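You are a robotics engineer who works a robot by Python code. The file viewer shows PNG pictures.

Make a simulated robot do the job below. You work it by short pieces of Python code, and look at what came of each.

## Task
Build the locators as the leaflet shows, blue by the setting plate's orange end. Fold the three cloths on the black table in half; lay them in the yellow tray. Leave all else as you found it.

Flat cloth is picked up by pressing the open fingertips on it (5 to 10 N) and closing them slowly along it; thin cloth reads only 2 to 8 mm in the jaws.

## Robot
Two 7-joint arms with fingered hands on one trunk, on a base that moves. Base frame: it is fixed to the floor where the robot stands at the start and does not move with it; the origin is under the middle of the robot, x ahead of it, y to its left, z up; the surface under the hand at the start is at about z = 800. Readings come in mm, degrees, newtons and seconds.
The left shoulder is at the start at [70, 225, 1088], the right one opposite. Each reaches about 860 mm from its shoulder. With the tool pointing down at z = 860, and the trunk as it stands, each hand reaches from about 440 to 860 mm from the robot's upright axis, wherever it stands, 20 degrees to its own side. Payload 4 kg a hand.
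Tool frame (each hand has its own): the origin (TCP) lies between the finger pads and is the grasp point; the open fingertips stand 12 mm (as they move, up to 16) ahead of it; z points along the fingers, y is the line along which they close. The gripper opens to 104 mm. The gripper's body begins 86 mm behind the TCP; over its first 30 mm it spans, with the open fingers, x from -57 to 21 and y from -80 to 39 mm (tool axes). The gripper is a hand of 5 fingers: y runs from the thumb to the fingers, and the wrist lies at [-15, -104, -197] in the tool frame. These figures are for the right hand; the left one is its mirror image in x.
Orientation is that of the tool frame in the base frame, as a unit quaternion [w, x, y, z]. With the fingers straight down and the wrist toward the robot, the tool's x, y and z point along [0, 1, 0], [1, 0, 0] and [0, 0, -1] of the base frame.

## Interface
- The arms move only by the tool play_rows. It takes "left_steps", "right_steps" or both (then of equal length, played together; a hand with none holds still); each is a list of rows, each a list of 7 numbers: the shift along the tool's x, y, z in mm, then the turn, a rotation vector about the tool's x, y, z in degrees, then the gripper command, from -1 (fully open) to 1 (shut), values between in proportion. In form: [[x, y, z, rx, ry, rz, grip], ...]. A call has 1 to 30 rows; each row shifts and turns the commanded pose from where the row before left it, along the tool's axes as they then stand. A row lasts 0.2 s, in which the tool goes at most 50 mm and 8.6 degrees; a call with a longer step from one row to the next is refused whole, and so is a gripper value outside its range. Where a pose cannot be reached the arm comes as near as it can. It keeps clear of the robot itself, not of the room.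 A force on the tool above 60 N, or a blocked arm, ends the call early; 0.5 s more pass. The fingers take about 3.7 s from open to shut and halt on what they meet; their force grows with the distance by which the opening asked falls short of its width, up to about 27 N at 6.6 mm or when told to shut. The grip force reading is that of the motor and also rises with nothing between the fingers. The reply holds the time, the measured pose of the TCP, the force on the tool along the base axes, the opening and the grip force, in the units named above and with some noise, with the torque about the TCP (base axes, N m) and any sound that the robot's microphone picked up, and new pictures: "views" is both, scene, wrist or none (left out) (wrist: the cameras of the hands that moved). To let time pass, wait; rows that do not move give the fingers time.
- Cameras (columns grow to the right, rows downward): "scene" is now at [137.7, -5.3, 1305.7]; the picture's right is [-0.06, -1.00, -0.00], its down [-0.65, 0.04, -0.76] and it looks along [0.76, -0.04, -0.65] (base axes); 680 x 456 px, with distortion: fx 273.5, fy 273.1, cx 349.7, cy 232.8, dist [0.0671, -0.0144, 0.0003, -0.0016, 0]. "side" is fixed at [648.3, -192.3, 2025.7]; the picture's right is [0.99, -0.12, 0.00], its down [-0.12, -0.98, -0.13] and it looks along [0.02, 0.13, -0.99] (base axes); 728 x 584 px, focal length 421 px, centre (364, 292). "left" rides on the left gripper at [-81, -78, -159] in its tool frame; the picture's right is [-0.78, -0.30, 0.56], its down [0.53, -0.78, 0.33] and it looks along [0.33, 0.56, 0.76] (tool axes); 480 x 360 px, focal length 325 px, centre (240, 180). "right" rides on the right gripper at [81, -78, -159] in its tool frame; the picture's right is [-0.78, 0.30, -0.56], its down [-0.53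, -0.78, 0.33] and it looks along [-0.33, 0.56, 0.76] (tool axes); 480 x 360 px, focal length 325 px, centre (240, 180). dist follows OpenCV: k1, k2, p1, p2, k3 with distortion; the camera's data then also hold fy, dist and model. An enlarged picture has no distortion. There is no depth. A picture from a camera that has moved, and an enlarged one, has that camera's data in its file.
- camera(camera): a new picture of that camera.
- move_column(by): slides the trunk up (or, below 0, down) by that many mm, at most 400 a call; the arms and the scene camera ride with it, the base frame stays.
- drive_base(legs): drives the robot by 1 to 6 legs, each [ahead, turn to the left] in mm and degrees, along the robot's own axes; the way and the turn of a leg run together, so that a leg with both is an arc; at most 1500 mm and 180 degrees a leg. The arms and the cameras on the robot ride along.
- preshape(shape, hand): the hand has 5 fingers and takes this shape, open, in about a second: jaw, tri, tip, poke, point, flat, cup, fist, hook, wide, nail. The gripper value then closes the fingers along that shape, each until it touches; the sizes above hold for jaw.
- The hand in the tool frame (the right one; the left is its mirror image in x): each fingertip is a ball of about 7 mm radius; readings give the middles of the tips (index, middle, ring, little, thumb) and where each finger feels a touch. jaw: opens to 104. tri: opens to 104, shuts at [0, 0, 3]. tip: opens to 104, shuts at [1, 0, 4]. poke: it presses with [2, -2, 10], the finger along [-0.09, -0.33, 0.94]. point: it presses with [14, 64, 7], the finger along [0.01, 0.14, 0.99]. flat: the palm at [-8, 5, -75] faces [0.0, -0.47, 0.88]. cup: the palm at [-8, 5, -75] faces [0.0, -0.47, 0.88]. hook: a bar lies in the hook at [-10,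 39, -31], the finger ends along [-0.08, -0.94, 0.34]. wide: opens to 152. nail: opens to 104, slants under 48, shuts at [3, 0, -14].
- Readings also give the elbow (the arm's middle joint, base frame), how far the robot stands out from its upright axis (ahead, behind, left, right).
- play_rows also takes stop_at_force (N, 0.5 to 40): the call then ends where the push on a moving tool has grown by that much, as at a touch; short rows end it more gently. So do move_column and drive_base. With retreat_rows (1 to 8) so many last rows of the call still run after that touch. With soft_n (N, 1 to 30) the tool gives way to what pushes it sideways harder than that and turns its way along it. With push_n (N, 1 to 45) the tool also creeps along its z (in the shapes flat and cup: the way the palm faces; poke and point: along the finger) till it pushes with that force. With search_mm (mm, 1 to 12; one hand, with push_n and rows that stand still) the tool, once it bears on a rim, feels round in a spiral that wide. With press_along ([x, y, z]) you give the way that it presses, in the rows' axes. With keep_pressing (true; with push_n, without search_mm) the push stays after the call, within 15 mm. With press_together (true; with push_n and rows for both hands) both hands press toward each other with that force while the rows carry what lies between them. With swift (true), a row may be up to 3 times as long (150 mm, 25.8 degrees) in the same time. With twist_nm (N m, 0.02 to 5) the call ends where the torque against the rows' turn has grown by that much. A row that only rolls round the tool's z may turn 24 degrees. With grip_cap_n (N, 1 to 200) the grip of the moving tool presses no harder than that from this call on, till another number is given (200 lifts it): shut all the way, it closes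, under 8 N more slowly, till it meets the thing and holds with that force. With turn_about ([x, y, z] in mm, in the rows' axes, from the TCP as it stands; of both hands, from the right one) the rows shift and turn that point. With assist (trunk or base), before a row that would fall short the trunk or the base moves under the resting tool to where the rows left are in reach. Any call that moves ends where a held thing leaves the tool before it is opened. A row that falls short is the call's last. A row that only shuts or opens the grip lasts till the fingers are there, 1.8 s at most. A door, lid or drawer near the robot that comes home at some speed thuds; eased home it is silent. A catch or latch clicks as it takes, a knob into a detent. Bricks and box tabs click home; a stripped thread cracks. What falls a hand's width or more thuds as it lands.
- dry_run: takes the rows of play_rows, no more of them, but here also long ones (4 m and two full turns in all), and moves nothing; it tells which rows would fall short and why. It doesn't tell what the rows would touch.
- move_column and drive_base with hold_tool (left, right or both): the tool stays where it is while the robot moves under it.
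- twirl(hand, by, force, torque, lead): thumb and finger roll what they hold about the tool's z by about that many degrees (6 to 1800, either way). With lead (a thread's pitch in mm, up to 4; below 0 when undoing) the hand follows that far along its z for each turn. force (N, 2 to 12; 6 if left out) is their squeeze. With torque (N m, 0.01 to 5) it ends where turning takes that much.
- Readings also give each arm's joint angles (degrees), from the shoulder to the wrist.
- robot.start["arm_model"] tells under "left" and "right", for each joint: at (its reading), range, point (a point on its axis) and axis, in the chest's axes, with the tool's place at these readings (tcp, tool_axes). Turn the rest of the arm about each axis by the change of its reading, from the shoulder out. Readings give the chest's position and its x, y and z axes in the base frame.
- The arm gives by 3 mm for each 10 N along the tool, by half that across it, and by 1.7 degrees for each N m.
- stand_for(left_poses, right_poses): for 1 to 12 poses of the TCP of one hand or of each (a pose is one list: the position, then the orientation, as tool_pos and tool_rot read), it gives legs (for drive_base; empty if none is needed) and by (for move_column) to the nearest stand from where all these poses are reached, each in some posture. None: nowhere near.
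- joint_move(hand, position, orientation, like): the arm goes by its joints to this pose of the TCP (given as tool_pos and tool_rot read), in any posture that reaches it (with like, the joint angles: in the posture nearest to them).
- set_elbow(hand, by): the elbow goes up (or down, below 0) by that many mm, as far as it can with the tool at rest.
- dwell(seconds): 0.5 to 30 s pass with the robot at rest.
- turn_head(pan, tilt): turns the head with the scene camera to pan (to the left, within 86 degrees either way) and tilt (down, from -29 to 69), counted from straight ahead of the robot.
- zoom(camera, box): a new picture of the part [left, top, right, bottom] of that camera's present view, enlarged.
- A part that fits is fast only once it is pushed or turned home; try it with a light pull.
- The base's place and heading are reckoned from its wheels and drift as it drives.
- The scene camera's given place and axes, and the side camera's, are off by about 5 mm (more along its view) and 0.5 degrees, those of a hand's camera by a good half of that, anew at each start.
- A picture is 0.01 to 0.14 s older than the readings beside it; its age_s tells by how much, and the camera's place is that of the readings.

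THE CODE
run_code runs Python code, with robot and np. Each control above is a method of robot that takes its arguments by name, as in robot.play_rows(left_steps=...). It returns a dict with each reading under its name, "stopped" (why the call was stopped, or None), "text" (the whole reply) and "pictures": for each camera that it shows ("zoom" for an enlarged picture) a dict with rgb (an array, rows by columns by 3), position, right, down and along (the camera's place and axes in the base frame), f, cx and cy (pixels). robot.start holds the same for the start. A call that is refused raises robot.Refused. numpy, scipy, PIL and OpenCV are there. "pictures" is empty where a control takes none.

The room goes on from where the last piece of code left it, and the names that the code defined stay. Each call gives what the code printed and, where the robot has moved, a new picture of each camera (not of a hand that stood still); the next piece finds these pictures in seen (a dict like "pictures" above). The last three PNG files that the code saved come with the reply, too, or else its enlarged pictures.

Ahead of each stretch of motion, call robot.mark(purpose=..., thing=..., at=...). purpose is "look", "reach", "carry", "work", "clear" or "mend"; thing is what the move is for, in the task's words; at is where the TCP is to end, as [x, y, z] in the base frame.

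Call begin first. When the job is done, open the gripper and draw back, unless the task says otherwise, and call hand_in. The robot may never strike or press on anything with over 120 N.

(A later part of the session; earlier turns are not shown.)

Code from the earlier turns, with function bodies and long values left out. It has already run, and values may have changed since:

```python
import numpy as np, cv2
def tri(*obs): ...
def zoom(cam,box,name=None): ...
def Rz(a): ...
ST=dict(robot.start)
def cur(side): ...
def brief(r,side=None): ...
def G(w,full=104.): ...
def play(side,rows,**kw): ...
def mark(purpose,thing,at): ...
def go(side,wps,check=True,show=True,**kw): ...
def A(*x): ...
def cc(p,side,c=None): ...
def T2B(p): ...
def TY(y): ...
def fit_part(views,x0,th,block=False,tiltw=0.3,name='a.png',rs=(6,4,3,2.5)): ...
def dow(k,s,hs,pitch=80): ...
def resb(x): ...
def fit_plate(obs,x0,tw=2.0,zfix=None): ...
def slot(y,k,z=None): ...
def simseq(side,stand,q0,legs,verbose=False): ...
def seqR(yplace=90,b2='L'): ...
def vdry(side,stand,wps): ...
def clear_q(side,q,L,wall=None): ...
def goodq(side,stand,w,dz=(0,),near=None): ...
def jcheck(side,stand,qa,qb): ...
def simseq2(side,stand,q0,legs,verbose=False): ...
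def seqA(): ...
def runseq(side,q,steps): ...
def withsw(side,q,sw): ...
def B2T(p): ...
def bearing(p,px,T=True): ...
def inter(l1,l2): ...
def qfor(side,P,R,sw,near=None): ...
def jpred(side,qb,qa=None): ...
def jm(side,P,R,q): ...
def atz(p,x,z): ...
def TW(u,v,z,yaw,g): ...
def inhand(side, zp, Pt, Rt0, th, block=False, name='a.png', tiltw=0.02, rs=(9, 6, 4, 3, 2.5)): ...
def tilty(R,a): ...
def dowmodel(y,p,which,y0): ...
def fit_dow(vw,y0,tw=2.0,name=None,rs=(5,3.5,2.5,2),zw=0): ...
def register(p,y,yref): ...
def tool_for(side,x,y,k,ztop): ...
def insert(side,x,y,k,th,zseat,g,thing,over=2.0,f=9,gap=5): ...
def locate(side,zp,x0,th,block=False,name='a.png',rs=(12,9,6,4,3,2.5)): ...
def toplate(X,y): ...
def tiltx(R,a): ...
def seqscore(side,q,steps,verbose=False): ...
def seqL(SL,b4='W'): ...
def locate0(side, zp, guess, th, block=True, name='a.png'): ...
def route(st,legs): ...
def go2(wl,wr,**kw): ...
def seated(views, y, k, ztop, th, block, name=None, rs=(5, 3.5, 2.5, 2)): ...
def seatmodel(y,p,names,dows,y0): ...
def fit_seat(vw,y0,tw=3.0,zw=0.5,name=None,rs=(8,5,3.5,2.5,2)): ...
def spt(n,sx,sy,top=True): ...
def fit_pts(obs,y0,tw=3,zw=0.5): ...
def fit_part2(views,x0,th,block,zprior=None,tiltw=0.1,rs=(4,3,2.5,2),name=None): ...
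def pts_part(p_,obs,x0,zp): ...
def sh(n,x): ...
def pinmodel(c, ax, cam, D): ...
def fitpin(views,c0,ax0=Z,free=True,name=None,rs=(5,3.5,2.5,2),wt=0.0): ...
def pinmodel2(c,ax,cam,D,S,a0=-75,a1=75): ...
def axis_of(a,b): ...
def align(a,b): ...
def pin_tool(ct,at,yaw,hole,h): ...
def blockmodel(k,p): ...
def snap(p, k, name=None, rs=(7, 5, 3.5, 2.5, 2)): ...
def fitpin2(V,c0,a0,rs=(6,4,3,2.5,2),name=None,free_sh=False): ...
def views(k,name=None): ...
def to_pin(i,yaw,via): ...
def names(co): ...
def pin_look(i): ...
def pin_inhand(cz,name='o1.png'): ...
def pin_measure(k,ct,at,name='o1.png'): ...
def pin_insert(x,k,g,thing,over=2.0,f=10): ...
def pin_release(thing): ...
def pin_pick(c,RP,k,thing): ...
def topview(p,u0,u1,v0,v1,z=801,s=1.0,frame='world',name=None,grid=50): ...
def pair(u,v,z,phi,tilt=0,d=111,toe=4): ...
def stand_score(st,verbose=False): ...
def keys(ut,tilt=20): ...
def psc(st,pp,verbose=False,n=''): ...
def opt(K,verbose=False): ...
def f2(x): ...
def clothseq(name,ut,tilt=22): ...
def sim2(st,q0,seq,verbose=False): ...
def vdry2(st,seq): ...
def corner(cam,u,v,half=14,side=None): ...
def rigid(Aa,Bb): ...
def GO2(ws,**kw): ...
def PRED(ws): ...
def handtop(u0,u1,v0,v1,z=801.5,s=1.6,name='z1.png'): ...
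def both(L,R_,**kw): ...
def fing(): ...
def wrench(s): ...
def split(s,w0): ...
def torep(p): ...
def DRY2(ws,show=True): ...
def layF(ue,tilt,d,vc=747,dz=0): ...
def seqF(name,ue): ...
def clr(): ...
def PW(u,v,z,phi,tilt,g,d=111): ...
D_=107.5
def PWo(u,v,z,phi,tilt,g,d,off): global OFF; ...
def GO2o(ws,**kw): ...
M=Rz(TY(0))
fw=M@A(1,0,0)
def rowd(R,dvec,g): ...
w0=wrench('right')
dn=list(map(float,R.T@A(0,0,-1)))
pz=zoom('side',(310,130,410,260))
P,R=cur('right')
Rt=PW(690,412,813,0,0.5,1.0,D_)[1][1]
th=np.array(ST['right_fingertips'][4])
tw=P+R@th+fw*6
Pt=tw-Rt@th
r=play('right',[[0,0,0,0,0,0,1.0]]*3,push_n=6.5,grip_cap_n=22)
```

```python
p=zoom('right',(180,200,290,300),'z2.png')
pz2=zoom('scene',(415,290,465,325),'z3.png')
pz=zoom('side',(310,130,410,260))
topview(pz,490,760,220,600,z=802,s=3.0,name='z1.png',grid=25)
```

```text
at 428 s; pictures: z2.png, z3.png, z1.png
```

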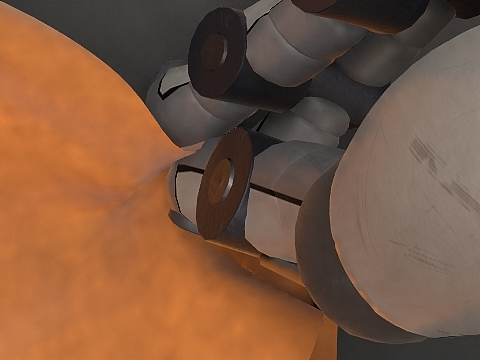

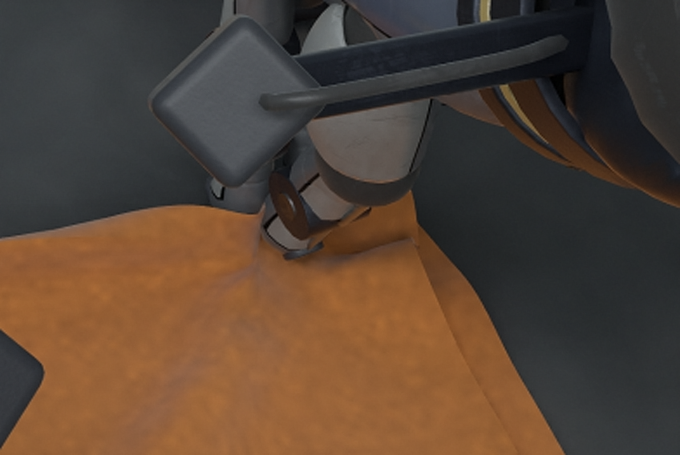

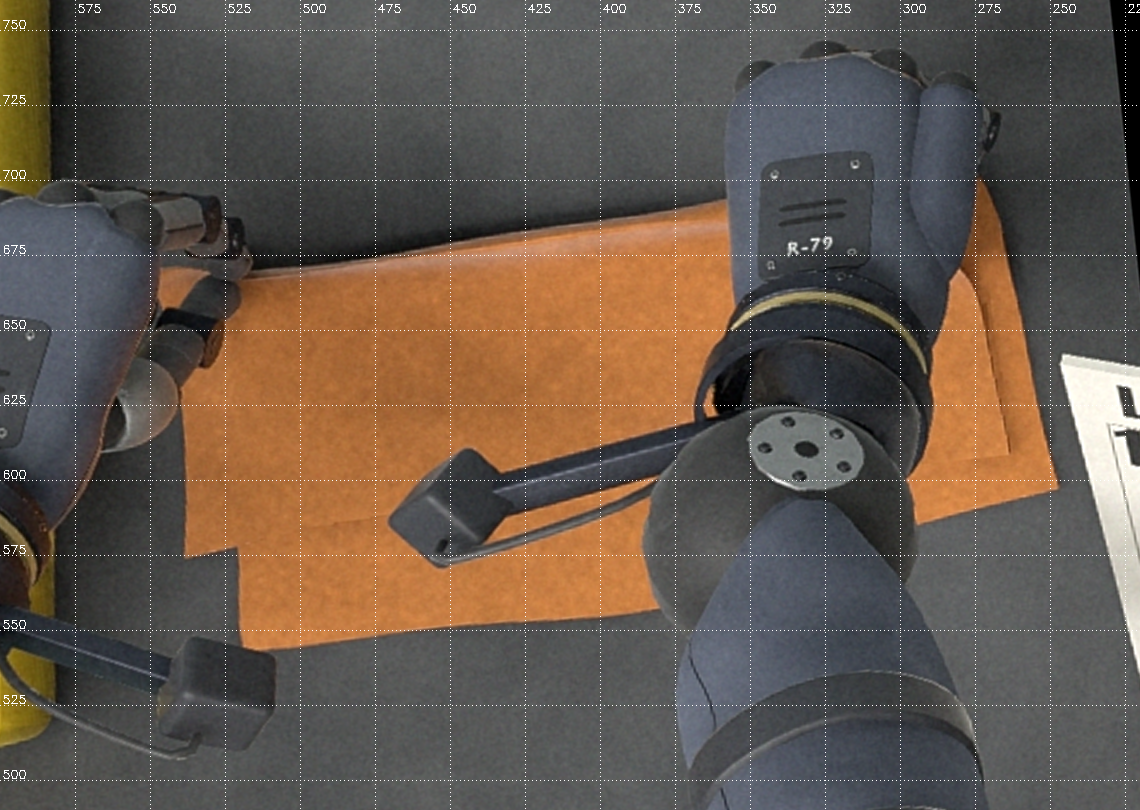

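```python
P,R=cur('right'); mark('carry','orange cloth',P+A(0,0,18)); clr()
r=play('right',[rowd(R,A(0,0,6),1.0)]*3); brief(r,'right'); fing()
p=zoom('right',(130,150,330,360),'z2.png')
pz2=zoom('scene',(335,275,485,375),'z3.png')
```

```text
stopped: None t 429.2
right [764.  119.4 828. ] yaw -6.6 z [ 0.02  0.   -1.  ] F [0.7, -2.4, 0.3] w 0.0 f 21.7 q [69.9, 41.4, -113.6, 68.0, 43.7, -20.5, 62.3] el [422.0, 65.0, 1222.0]
left [667.76 519.49 826.6 ] F [-0.8, -3.0, 0.8] w 6.8 f 14.3 tips [[-3.7, 5.9, 2.6], [7.8, -2.4, -59.9], [-1.2, -5.7, 1.3]] touch None
right [699.53 305.11 828.  ] F [0.7, -2.4, 0.3] w 0.0 f 21.7 tips [[10.2, 0.5, 4.1], [-9.2, 1.0, 3.2], [1.1, -8.5, 4.0]] touch None
at 429 s; pictures: scene, right, side, z2.png, z3.png
```

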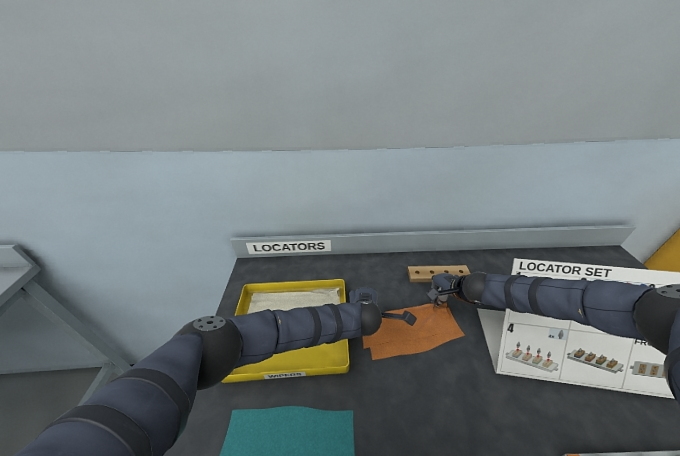

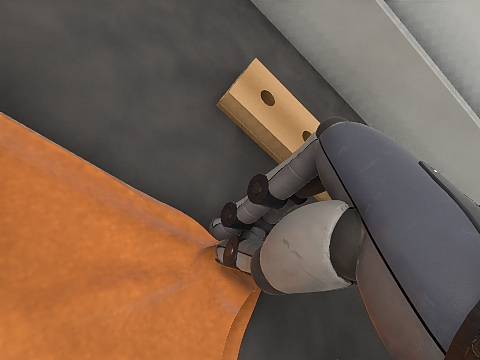

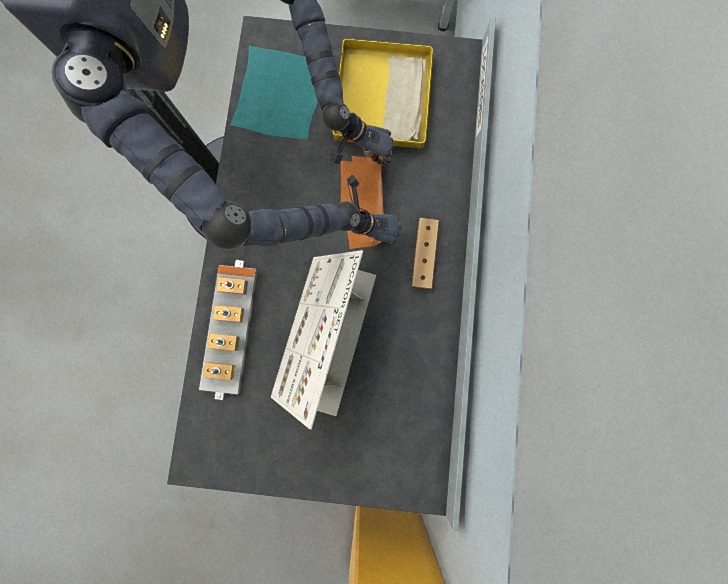

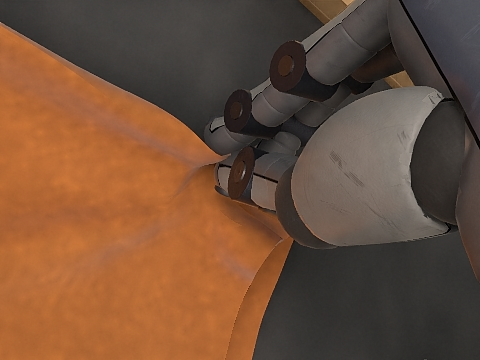

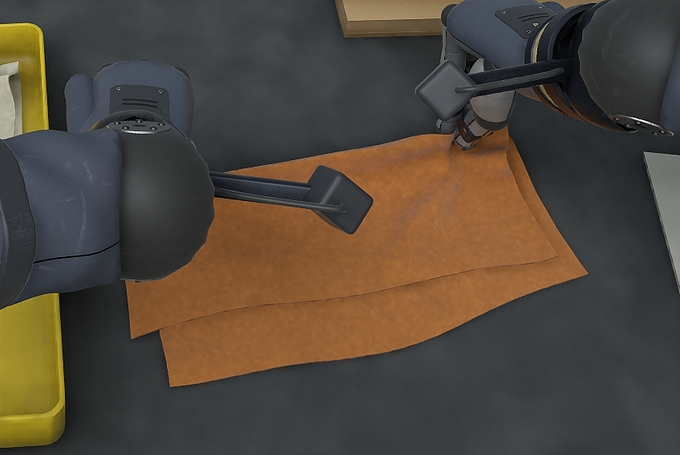

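```python
ws=[(660,413,880,6,4,1.0,107.5),(615,425,960,2,3,1.0,107),(585,470,1000,0,3,1.0,107)]
ws2=[(560,620,1003,0,4,1.0,107),(540,743,990,0,6,1.0,107)]
PRED(ws+ws2); DRY2(ws+ws2)
mark('carry','orange cloth',T2B(A(585,470,1000))); clr()
r=GO2(ws,vmax=32); fing()
pz2=zoom('scene',(270,220,500,375),'z3.png')
```

```text
rows 13 hand clr 225 arm clr 309 jointmargin 17 err 0 elbowz 1155 q [  72.   69. -100.  126.   24.  -54.   74.] el [ 529. 1021. 1273.]
rows 13 hand clr 40 arm clr 46 jointmargin 22 err 0 elbowz 1232 q [  76.   16. -103.  112.   28.  -85.   98.] el [ 521.  179. 1236.]
every row is in reach
9 rows
stopped: None t 431.5
left [716.7 411.2 999.6] yaw -20.8 z [ 0.05 -0.01 -1.  ] F [0.1, -1.8, -3.8] w 6.8 f 14.2 q [72.9, 18.3, -94.2, 104.5, 31.6, -80.1, 85.0] el [652.0, 771.0, 1224.0]
right [ 666.   202.6 1000.7] yaw -6.7 z [ 0.06 -0.01 -1.  ] F [1.6, -1.1, -0.1] w 0.0 f 22.1 q [82.9, 62.6, -106.5, 119.0, 34.9, -52.6, 72.5] el [332.0, 4.0, 1293.0]
left [584.47 577.41 999.6 ] F [0.1, -1.8, -3.8] w 6.8 f 14.2 tips [[-3.7, 5.9, 2.6], [7.8, -2.4, -59.9], [-1.2, -5.7, 1.3]] touch None
right [ 584.62  362.74 1000.7 ] F [1.6, -1.1, -0.1] w 0.0 f 22.1 tips [[10.2, 0.5, 4.1], [-9.2, 1.0, 3.2], [1.1, -8.5, 4.0]] touch None
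at 432 s; pictures: scene, right, left, side, z3.png
```

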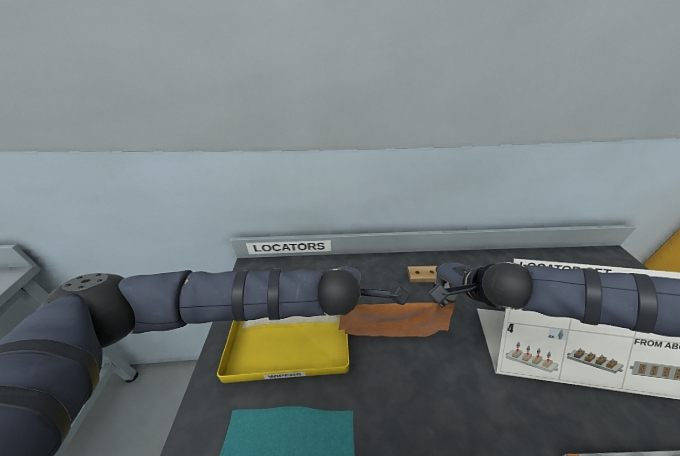

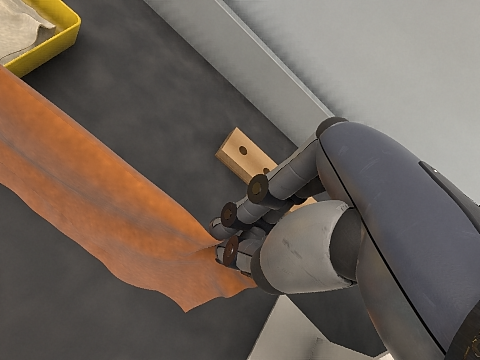

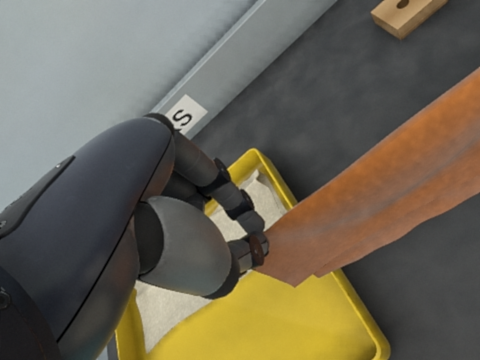

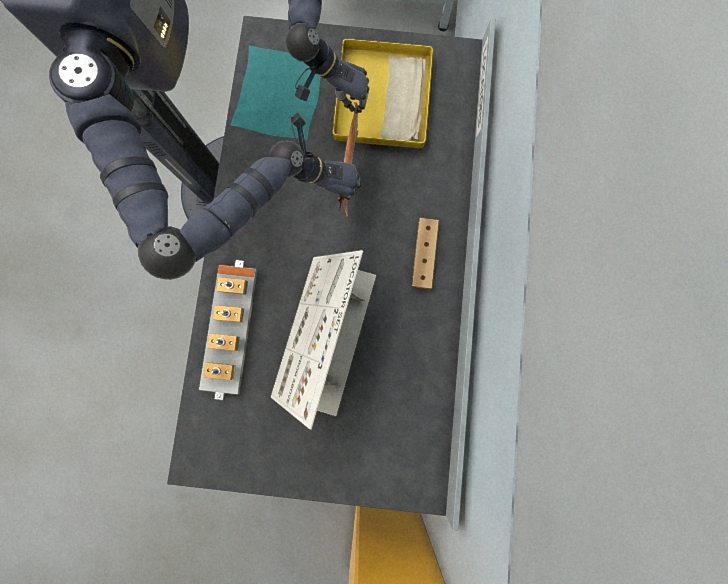

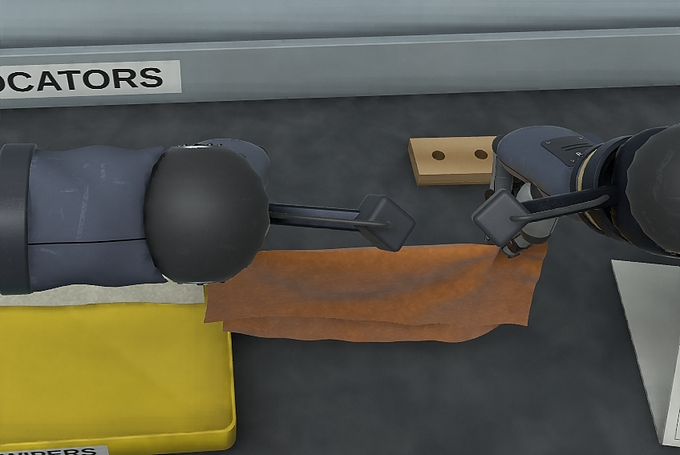

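```python
pz2=zoom('scene',(330,290,460,345),'z3.png')
def onu(p,x,y,u):
    d=np.array(p['along'])+np.array(p['right'])*(x-p['cx'])/p['f']+np.array(p['down'])*(y-p['cy'])/p['f']
    o=B2T(np.array(p['position'])); e=B2T(np.array(p['position'])+d*100)-o
    return (o+e*(u-o[0])/e[0]).round()
print(pz2['rgb'].shape)
```

```text
(455, 680, 3)
at 432 s; pictures: z3.png
```

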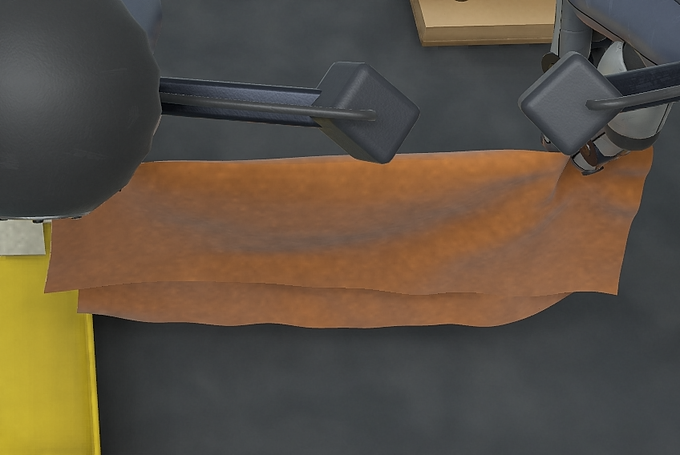

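```python
for n,(x,y) in dict(nl=(44,292),nr=(617,294),fl=(78,312),fm=(330,327),fr1=(490,326),fr2=(570,294),nm=(330,289),topr=(652,147),topm=(330,156),pin=(572,158)).items(): print(n,onu(pz2,x,y,586))
pz=zoom('side',(310,90,400,225))
topview(pz,520,680,290,650,z=900,s=3.0,name='z1.png',grid=25)
```

```text
nl [586. 605. 876.]
nr [586. 308. 849.]
fl [586. 588. 856.]
fm [586. 456. 829.]
fr1 [586. 370. 823.]
fr2 [586. 334. 852.]
nm [586. 460. 867.]
topr [586. 322. 978.]
topm [586. 472. 982.]
pin [586. 358. 972.]
at 432 s; pictures: z1.png
```

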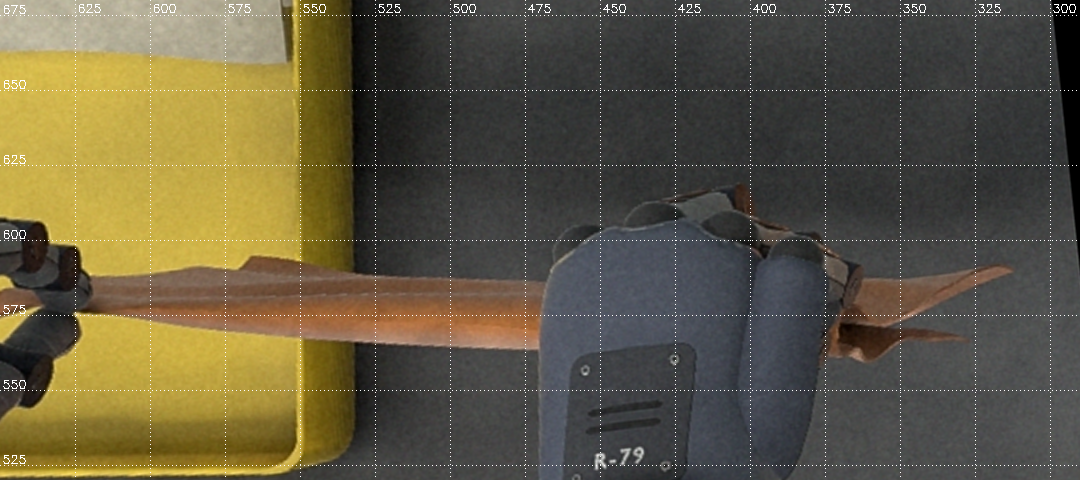

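```python
ws=[(570,560,1010,0,4,1.0,107),(548,700,1010,0,5,1.0,107),(538,753,995,0,6,1.0,107),(535,755,972,0,6,1.0,107)]
lay=[(548,755,950,0,7,1.0,107),(587,755,914,0,8,1.0,107),(623,755,875,0,9,1.0,107),(653,755,841,0,10,1.0,107),(664,755,827,0,10,1.0,107)]
PRED(ws+lay); DRY2(ws+lay)
mark('carry','orange cloth',T2B(A(664,755,827))); clr()
r=GO2(ws,vmax=32); fing()
pz2=zoom('scene',(190,250,400,400),'z3.png')
pz=zoom('side',(310,20,450,170))
topview(pz,480,810,560,930,z=830,s=2.5,name='z1.png',grid=25)
```

```text
rows 14 hand clr 354 arm clr 443 jointmargin 16 err 0 elbowz 1183 q [ 57.  46. -98.  81.   7. -30.  84.] el [ 583.  929. 1183.]
rows 14 hand clr 142 arm clr 228 jointmargin 21 err 0 elbowz 1161 q [  62.    4. -110.   65.   15.  -54.   97.] el [ 515.  250. 1161.]
every row is in reach
12 rows
stopped: None t 435.6
left [736.5 698.7 970.5] yaw -20.9 z [ 0.11 -0.03 -0.99] F [-0.6, -3.6, -1.3] w 6.8 f 13.9 q [68.2, 70.2, -99.6, 125.1, 20.4, -50.6, 75.3] el [521.0, 1026.0, 1268.0]
right [686.6 492.  971.2] yaw -6.6 z [ 0.11 -0.03 -0.99] F [0.6, -1.4, 0.1] w 0.0 f 22.2 q [74.3, 13.1, -104.8, 108.8, 25.8, -84.6, 100.0] el [525.0, 194.0, 1226.0]
left [535.62 861.42 970.5 ] F [-0.6, -3.6, -1.3] w 6.8 f 13.9 tips [[-3.7, 5.9, 2.6], [7.8, -2.4, -59.9], [-1.2, -5.7, 1.3]] touch None
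right [536.09 648.78 971.2 ] F [0.6, -1.4, 0.1] w 0.0 f 22.2 tips [[10.2, 0.5, 4.1], [-9.2, 1.0, 3.2], [1.1, -8.5, 4.0]] touch None
at 436 s; pictures: scene, right, left, side, z3.png, z1.png
```

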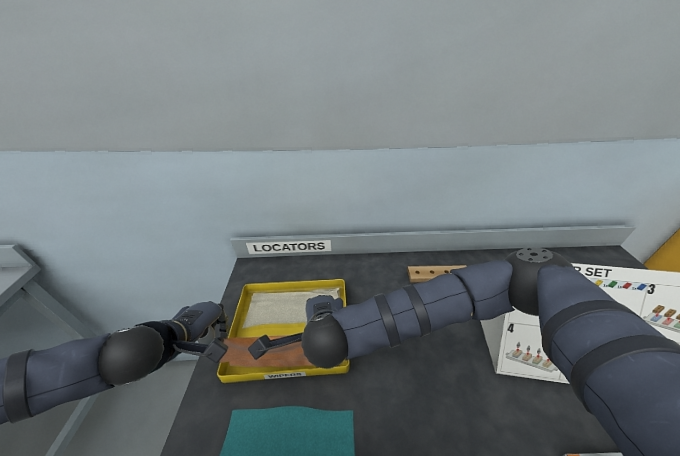

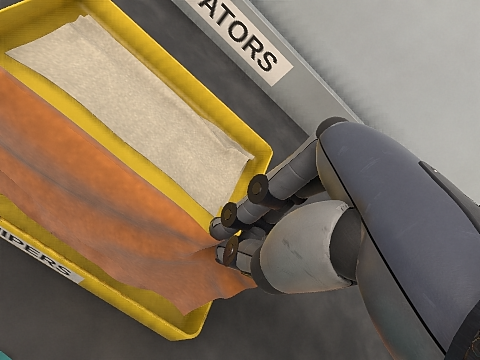

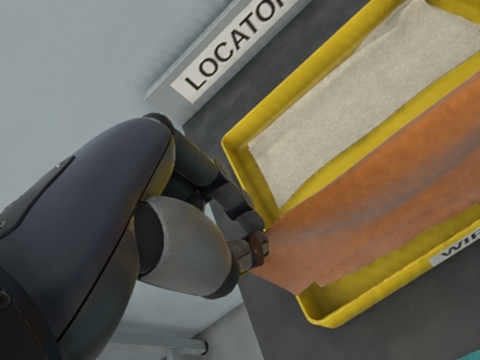

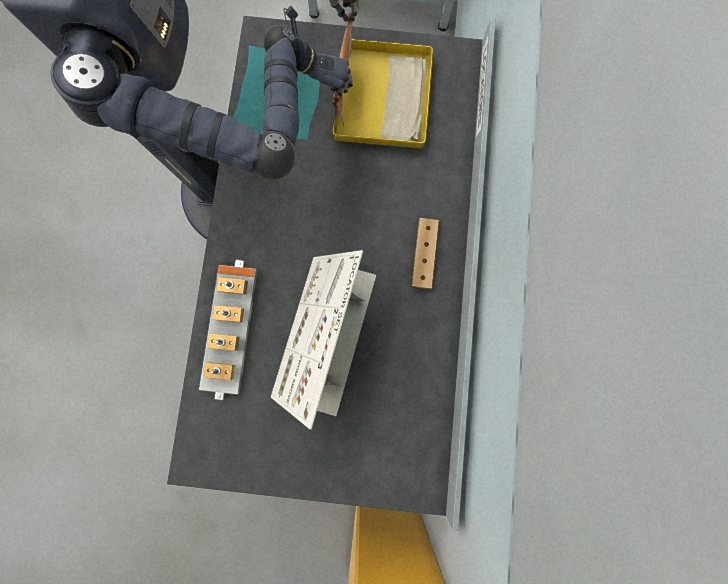

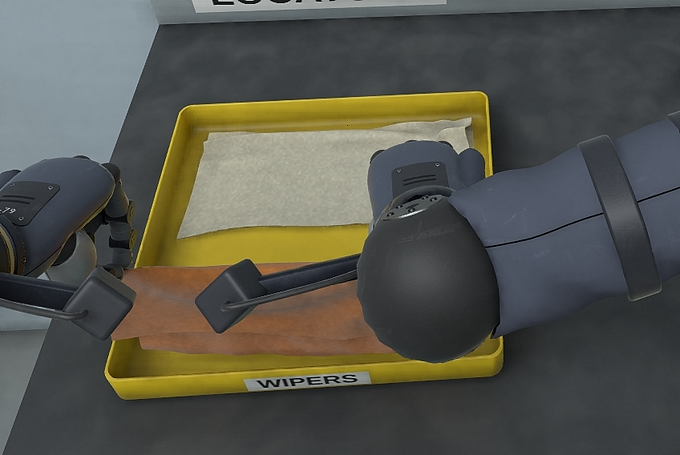

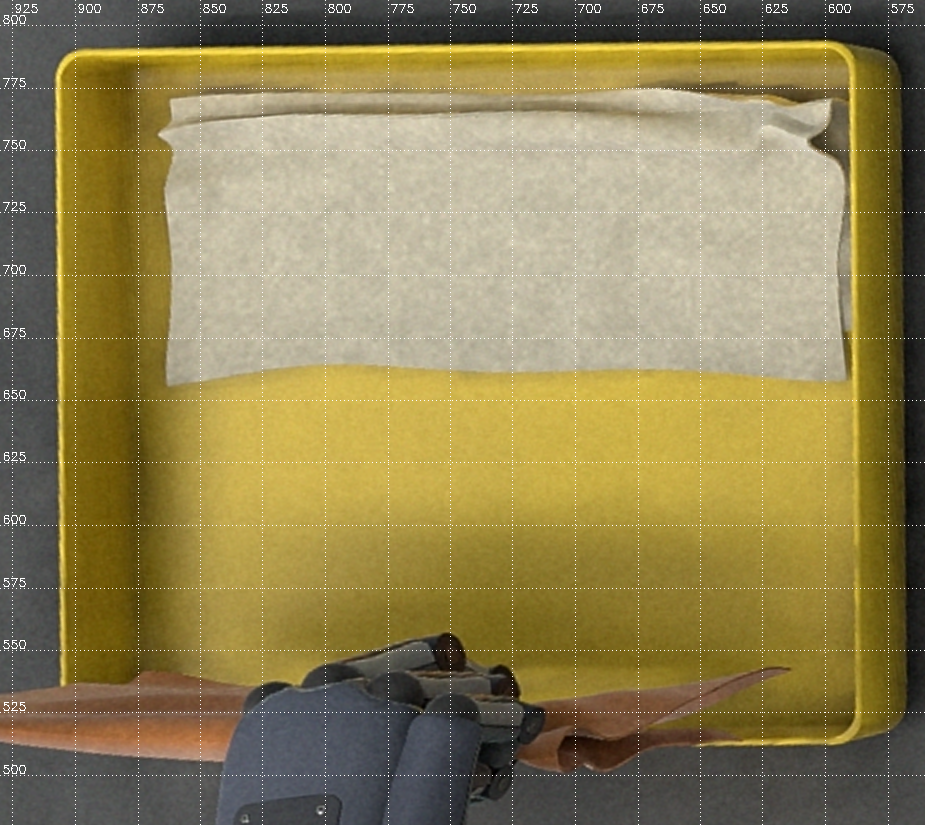

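```python
pl=cc(seen['left'],'left'); pr=cc(seen['right'],'right')
try:
    print('nl',tri([(pl,296,294),(pz2,112,339)]))
except Exception as e: print(e)
print(onu(pl,296,294,530),onu(pz2,112,339,530),onu(pz2,140,346,537),onu(pl,314,283,537),onu(pr,186,314,530),onu(pr,186,314,520))
```

```text
not enough values to unpack (expected 3, got 2)
[530. 889. 873.] [530. 893. 855.] [537. 881. 826.] [537. 877. 854.] [530. 603. 842.] [520. 615. 869.]
at 436 s; pictures: none, as the robot has not moved
```

```python
lay=[(547,754,950,0,7,1.0,107),(585,754,913,0,8,1.0,107),(620,754,874,0,9,1.0,107),(648,754,841,0,10,1.0,107),(658,754,828,0,10,1.0,107)]
clr(); r=GO2(lay,vmax=22); fing()
pz2=zoom('scene',(205,270,365,390),'z3.png')
pz=zoom('side',(310,20,450,170))
topview(pz,480,810,560,930,z=806,s=2.5,name='z1.png',grid=25)
```

```text
10 rows
stopped: None t 439.1
left [854.6 670.1 827.7] yaw -20.7 z [ 0.17 -0.05 -0.98] F [-1.4, -4.1, -1.5] w 6.8 f 14.3 q [57.0, 46.8, -98.9, 83.0, 6.2, -30.8, 85.3] el [581.0, 933.0, 1185.0]
right [803.8 461.3 828. ] yaw -6.6 z [ 0.17 -0.04 -0.98] F [0.6, -1.2, 0.9] w 0.0 f 22.0 q [62.7, 4.7, -109.9, 67.4, 14.5, -54.8, 97.5] el [515.0, 245.1, 1161.0]
left [657.13 861.6  827.7 ] F [-1.4, -4.1, -1.5] w 6.8 f 14.3 tips [[-3.7, 5.9, 2.6], [7.8, -2.4, -59.9], [-1.2, -5.7, 1.3]] touch None
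right [657.23 646.71 828.  ] F [0.6, -1.2, 0.9] w 0.0 f 22.0 tips [[10.2, 0.5, 4.1], [-9.2, 1.0, 3.2], [1.1, -8.5, 4.0]] touch None
at 439 s; pictures: scene, right, left, side, z3.png, z1.png
```

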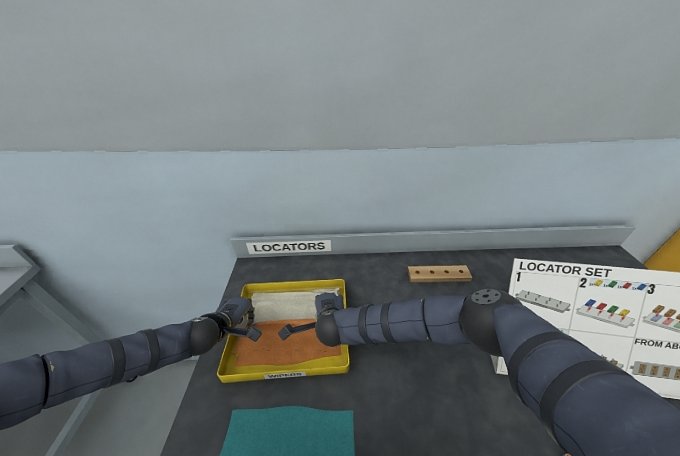

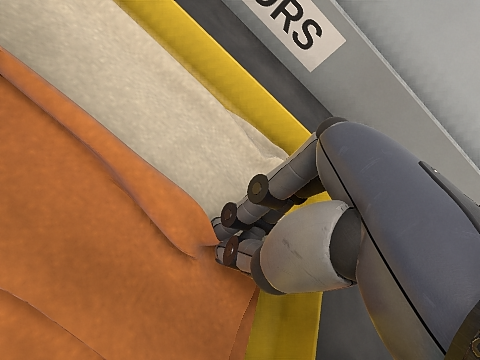

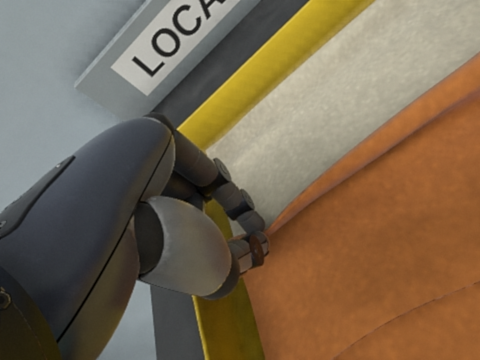

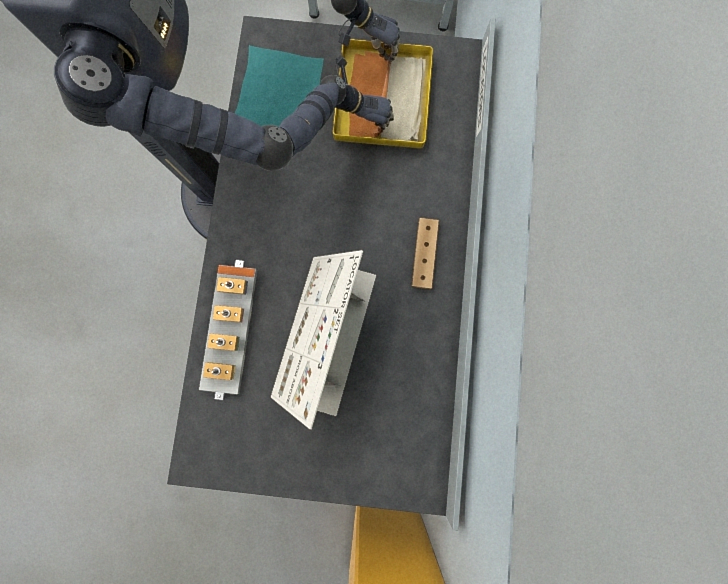

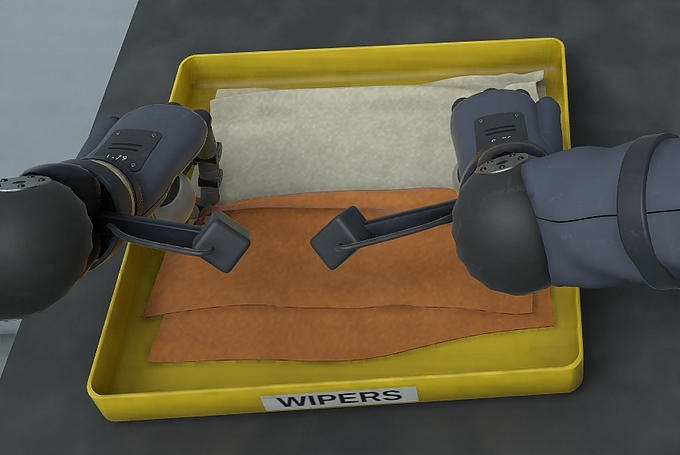

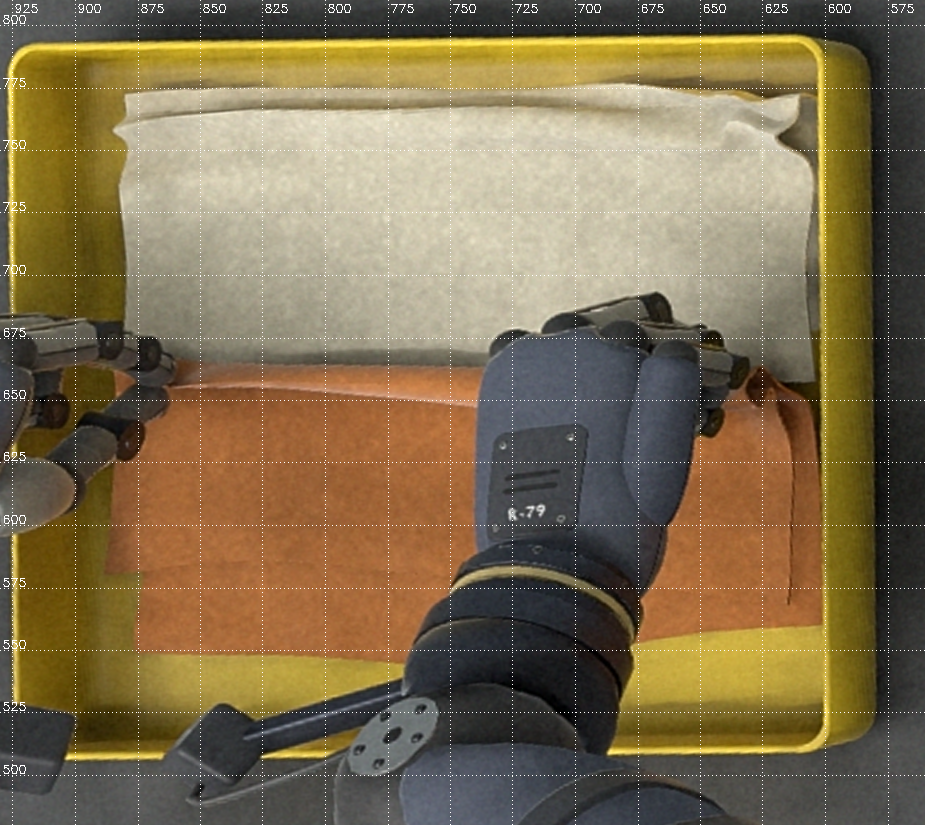

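```python
mark('clear','orange cloth',T2B(A(664,754,840))); clr()
r=GO2([(666,754,826,0,11,1.0,107)],vmax=10)
r=both([[0,0,0,0,0,0,G(22)]],[[0,0,0,0,0,0,G(22)]]); fing()
r=GO2([(664,754,846,0,11,G(22),107)],vmax=12); fing()
pz2=zoom('scene',(205,270,365,390),'z3.png')
pz=zoom('side',(310,20,450,170))
topview(pz,480,810,560,930,z=806,s=2.5,name='z1.png',grid=25)
```

```text
2 rows
stopped: None t 440.1
left [863.  667.4 825.8] yaw -20.8 z [ 0.18 -0.04 -0.98] F [0.2, -3.2, -0.9] w 6.8 f 13.5 q [56.4, 45.6, -98.1, 81.0, 4.8, -30.3, 85.6] el [583.0, 928.0, 1181.0]
right [812.4 458.9 825.4] yaw -6.7 z [ 0.19 -0.04 -0.98] F [0.1, -0.7, -0.1] w 0.0 f 21.7 q [62.1, 4.2, -109.7, 65.1, 13.1, -53.3, 98.0] el [514.0, 248.0, 1158.0]
left [666.   861.09 825.7 ] F [-0.1, -3.1, -1.3] w 23.3 f 0.0 tips [[-0.7, 19.0, 4.3], [8.8, -4.6, -48.5], [0.4, -19.2, 2.8]] touch None
right [666.08 646.71 825.3 ] F [0.1, -0.8, -0.1] w 24.0 f 0.1 tips [[9.2, 18.2, 3.8], [-9.5, 18.5, 3.0], [-0.4, -19.0, 2.9]] touch None
3 rows
stopped: None t 442.3
left [861.4 667.1 845.8] yaw -20.8 z [ 0.19 -0.05 -0.98] F [-0.6, -2.8, -1.2] w 22.9 f 0.0 q [58.1, 47.7, -98.1, 85.1, 6.3, -32.3, 84.4] el [582.0, 937.0, 1192.0]
right [811.  459.7 845.9] yaw -6.6 z [ 0.19 -0.05 -0.98] F [0.7, -2.3, -0.5] w 24.0 f 0.0 q [64.7, 5.2, -109.8, 69.3, 15.3, -56.1, 97.3] el [519.0, 241.0, 1172.0]
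left [664.45 860.3  845.8 ] F [-0.6, -2.8, -1.2] w 22.9 f 0.0 tips [[-1.6, 17.5, 4.1], [9.1, -4.5, -46.8], [0.4, -19.2, 2.8]] touch None
right [664.6  646.86 845.9 ] F [0.7, -2.3, -0.5] w 24.0 f 0.0 tips [[9.2, 18.2, 3.8], [-9.5, 18.5, 3.0], [-0.4, -19.0, 2.9]] touch None
at 442 s; pictures: scene, right, left, side, z3.png, z1.png
```

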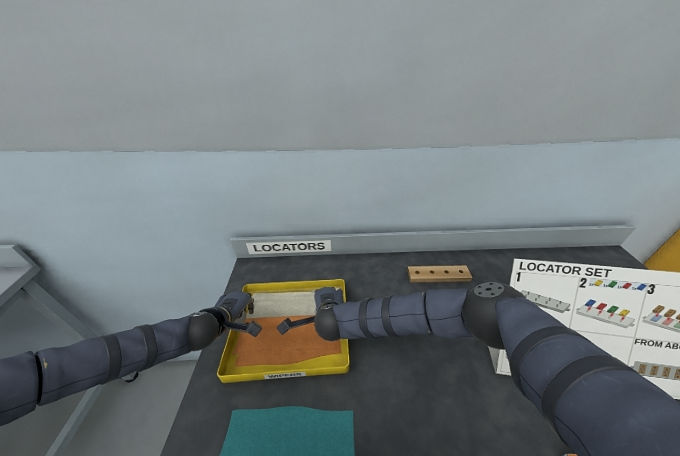

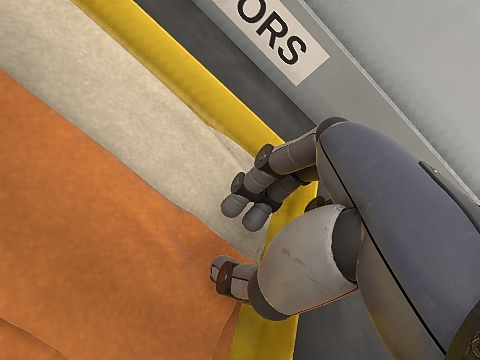

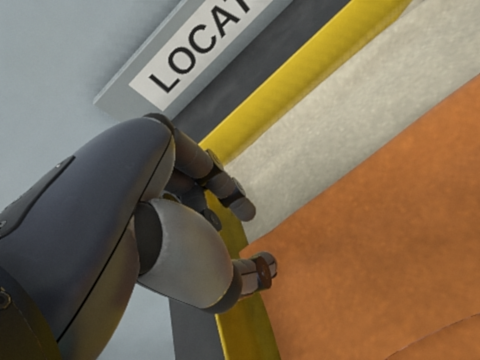

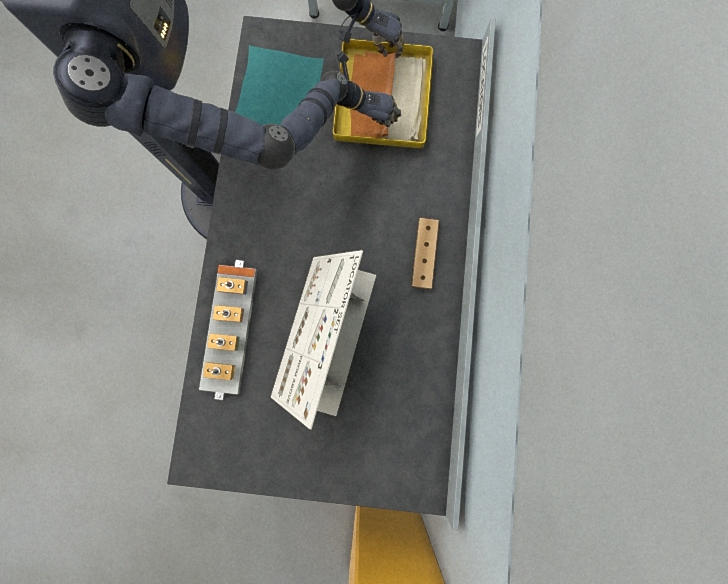

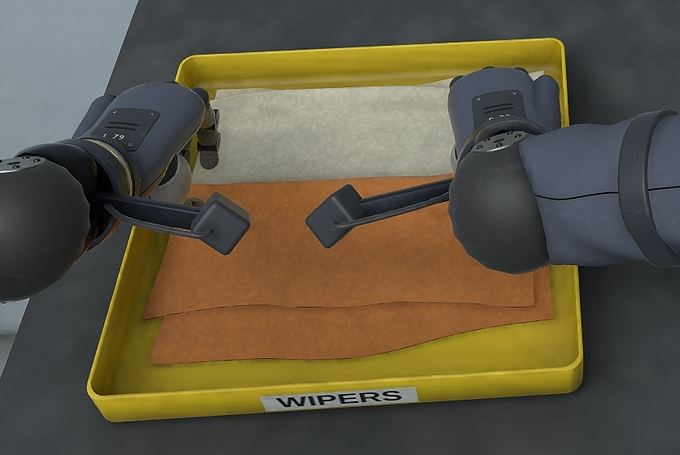

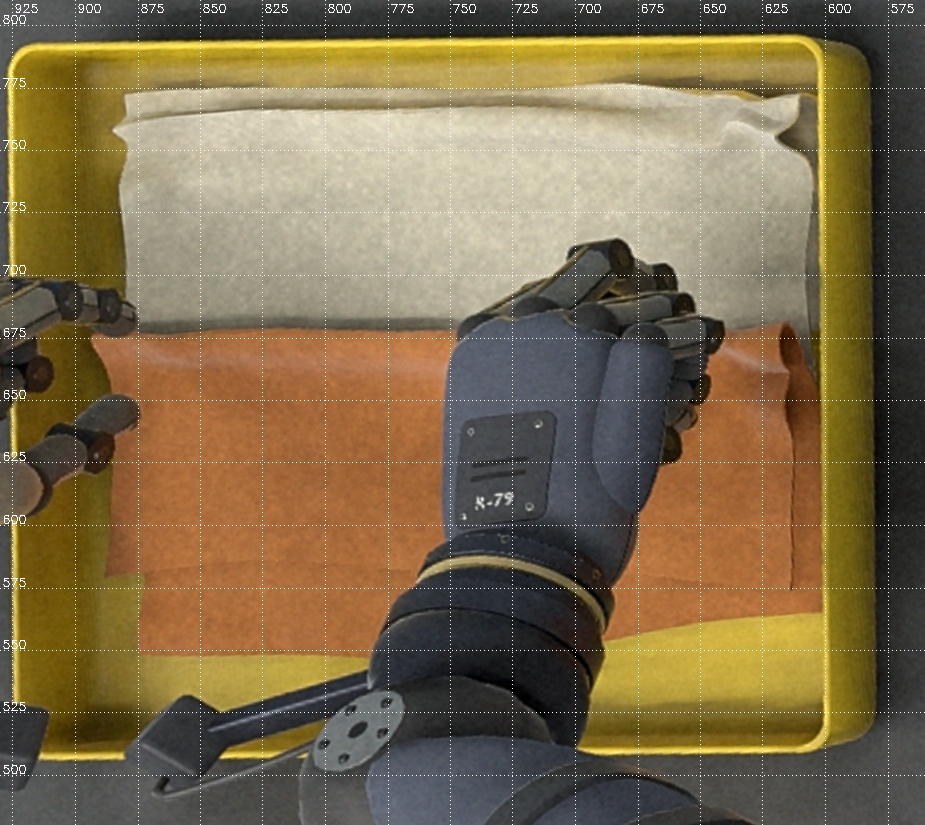

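```python
mark('work','orange cloth',T2B(A(600,741,820))); clr()
ws=[(645,750,843,0,11,G(22),106.5),(626,747,832,0,11,G(22),106),(622,747,822.5,0,11,G(22),106)]
PRED(ws); r=GO2(ws,vmax=18); fing(); w0={s:wrench(s) for s in ('left','right')}
M=Rz(TY(0)); RL=cur('left')[1]; RR=cur('right')[1]; g=G(22)
dl=M@A(-29,-7,0)/5; dr=M@A(-15,-7,0)/5; z0=[0,0,0,0,0,0,g]
r=both([z0]*3+[rowd(RL,dl,g)]*5,[z0]*3+[rowd(RR,dr,g)]*5,push_n=4); brief(r); fing()
for s in w0: split(s,w0[s])
pz2=zoom('scene',(205,270,365,390),'z3.png')
pz=zoom('side',(310,20,450,170))
topview(pz,480,810,560,930,z=806,s=2.5,name='z1.png',grid=25)
```

```text
rows 3 hand clr 557 arm clr 642 jointmargin 49 err 0 elbowz 1176 q [ 52.  50. -96.  90.  -2. -36.  90.] el [ 564.  949. 1176.]
rows 3 hand clr 375 arm clr 233 jointmargin 30 err 0 elbowz 1155 q [  61.    7. -112.   75.    9.  -60.  103.] el [ 507.  232. 1155.]
4 rows
stopped: None t 443.5
left [817.9 670.8 823.1] yaw -20.8 z [ 0.18 -0.04 -0.98] F [0.8, -3.0, -1.0] w 22.9 f 0.0 q [51.5, 49.8, -95.6, 90.4, -1.5, -35.9, 88.8] el [562.0, 950.0, 1175.0]
right [767.4 464.3 822.4] yaw -6.6 z [ 0.19 -0.05 -0.98] F [0.6, -1.2, 0.3] w 24.0 f 0.0 q [61.5, 7.2, -111.9, 75.6, 9.7, -60.7, 102.6] el [507.1, 232.0, 1155.0]
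left [621.31 853.59 823.1 ] F [0.8, -3.0, -1.0] w 22.9 f 0.0 tips [[-1.6, 17.5, 4.1], [9.1, -4.5, -46.8], [0.4, -19.2, 2.8]] touch None
right [621.15 641.01 822.4 ] F [0.6, -1.2, 0.3] w 24.0 f 0.0 tips [[9.2, 18.2, 3.8], [-9.5, 18.5, 3.0], [-0.4, -19.0, 2.9]] touch None
stopped: None t 445.6
left [790.5 668.7 819.9] yaw -20.8 z [ 0.19 -0.05 -0.98] F [3.6, -2.3, 7.4] w 22.2 f 0.0 q [48.0, 51.2, -94.1, 94.7, -5.3, -39.1, 90.4] el [551.0, 958.0, 1169.0]
right [752.4 461.2 820.1] yaw -6.6 z [ 0.19 -0.04 -0.98] F [2.2, -1.7, 5.1] w 23.5 f 0.1 q [60.6, 8.9, -111.9, 78.6, 7.7, -62.4, 103.6] el [502.0, 223.0, 1151.0]
left [595.18 845.06 819.9 ] F [3.6, -2.3, 7.4] w 22.2 f 0.0 tips [[-1.6, 17.5, 4.1], [9.1, -4.5, -46.8], [0.2, -16.9, 2.9]] touch None
right [607.31 634.44 820.1 ] F [2.2, -1.7, 5.1] w 23.5 f 0.1 tips [[9.2, 18.2, 3.8], [-9.5, 18.5, 3.0], [0.2, -18.0, 3.1]] touch None
left dF [2.8 0.7 8.4] load at tool x,y [-38. -28.]
right dF [ 1.6 -0.5  4.8] load at tool x,y [ -4. -34.]
at 446 s; pictures: scene, right, left, side, z3.png, z1.png
```

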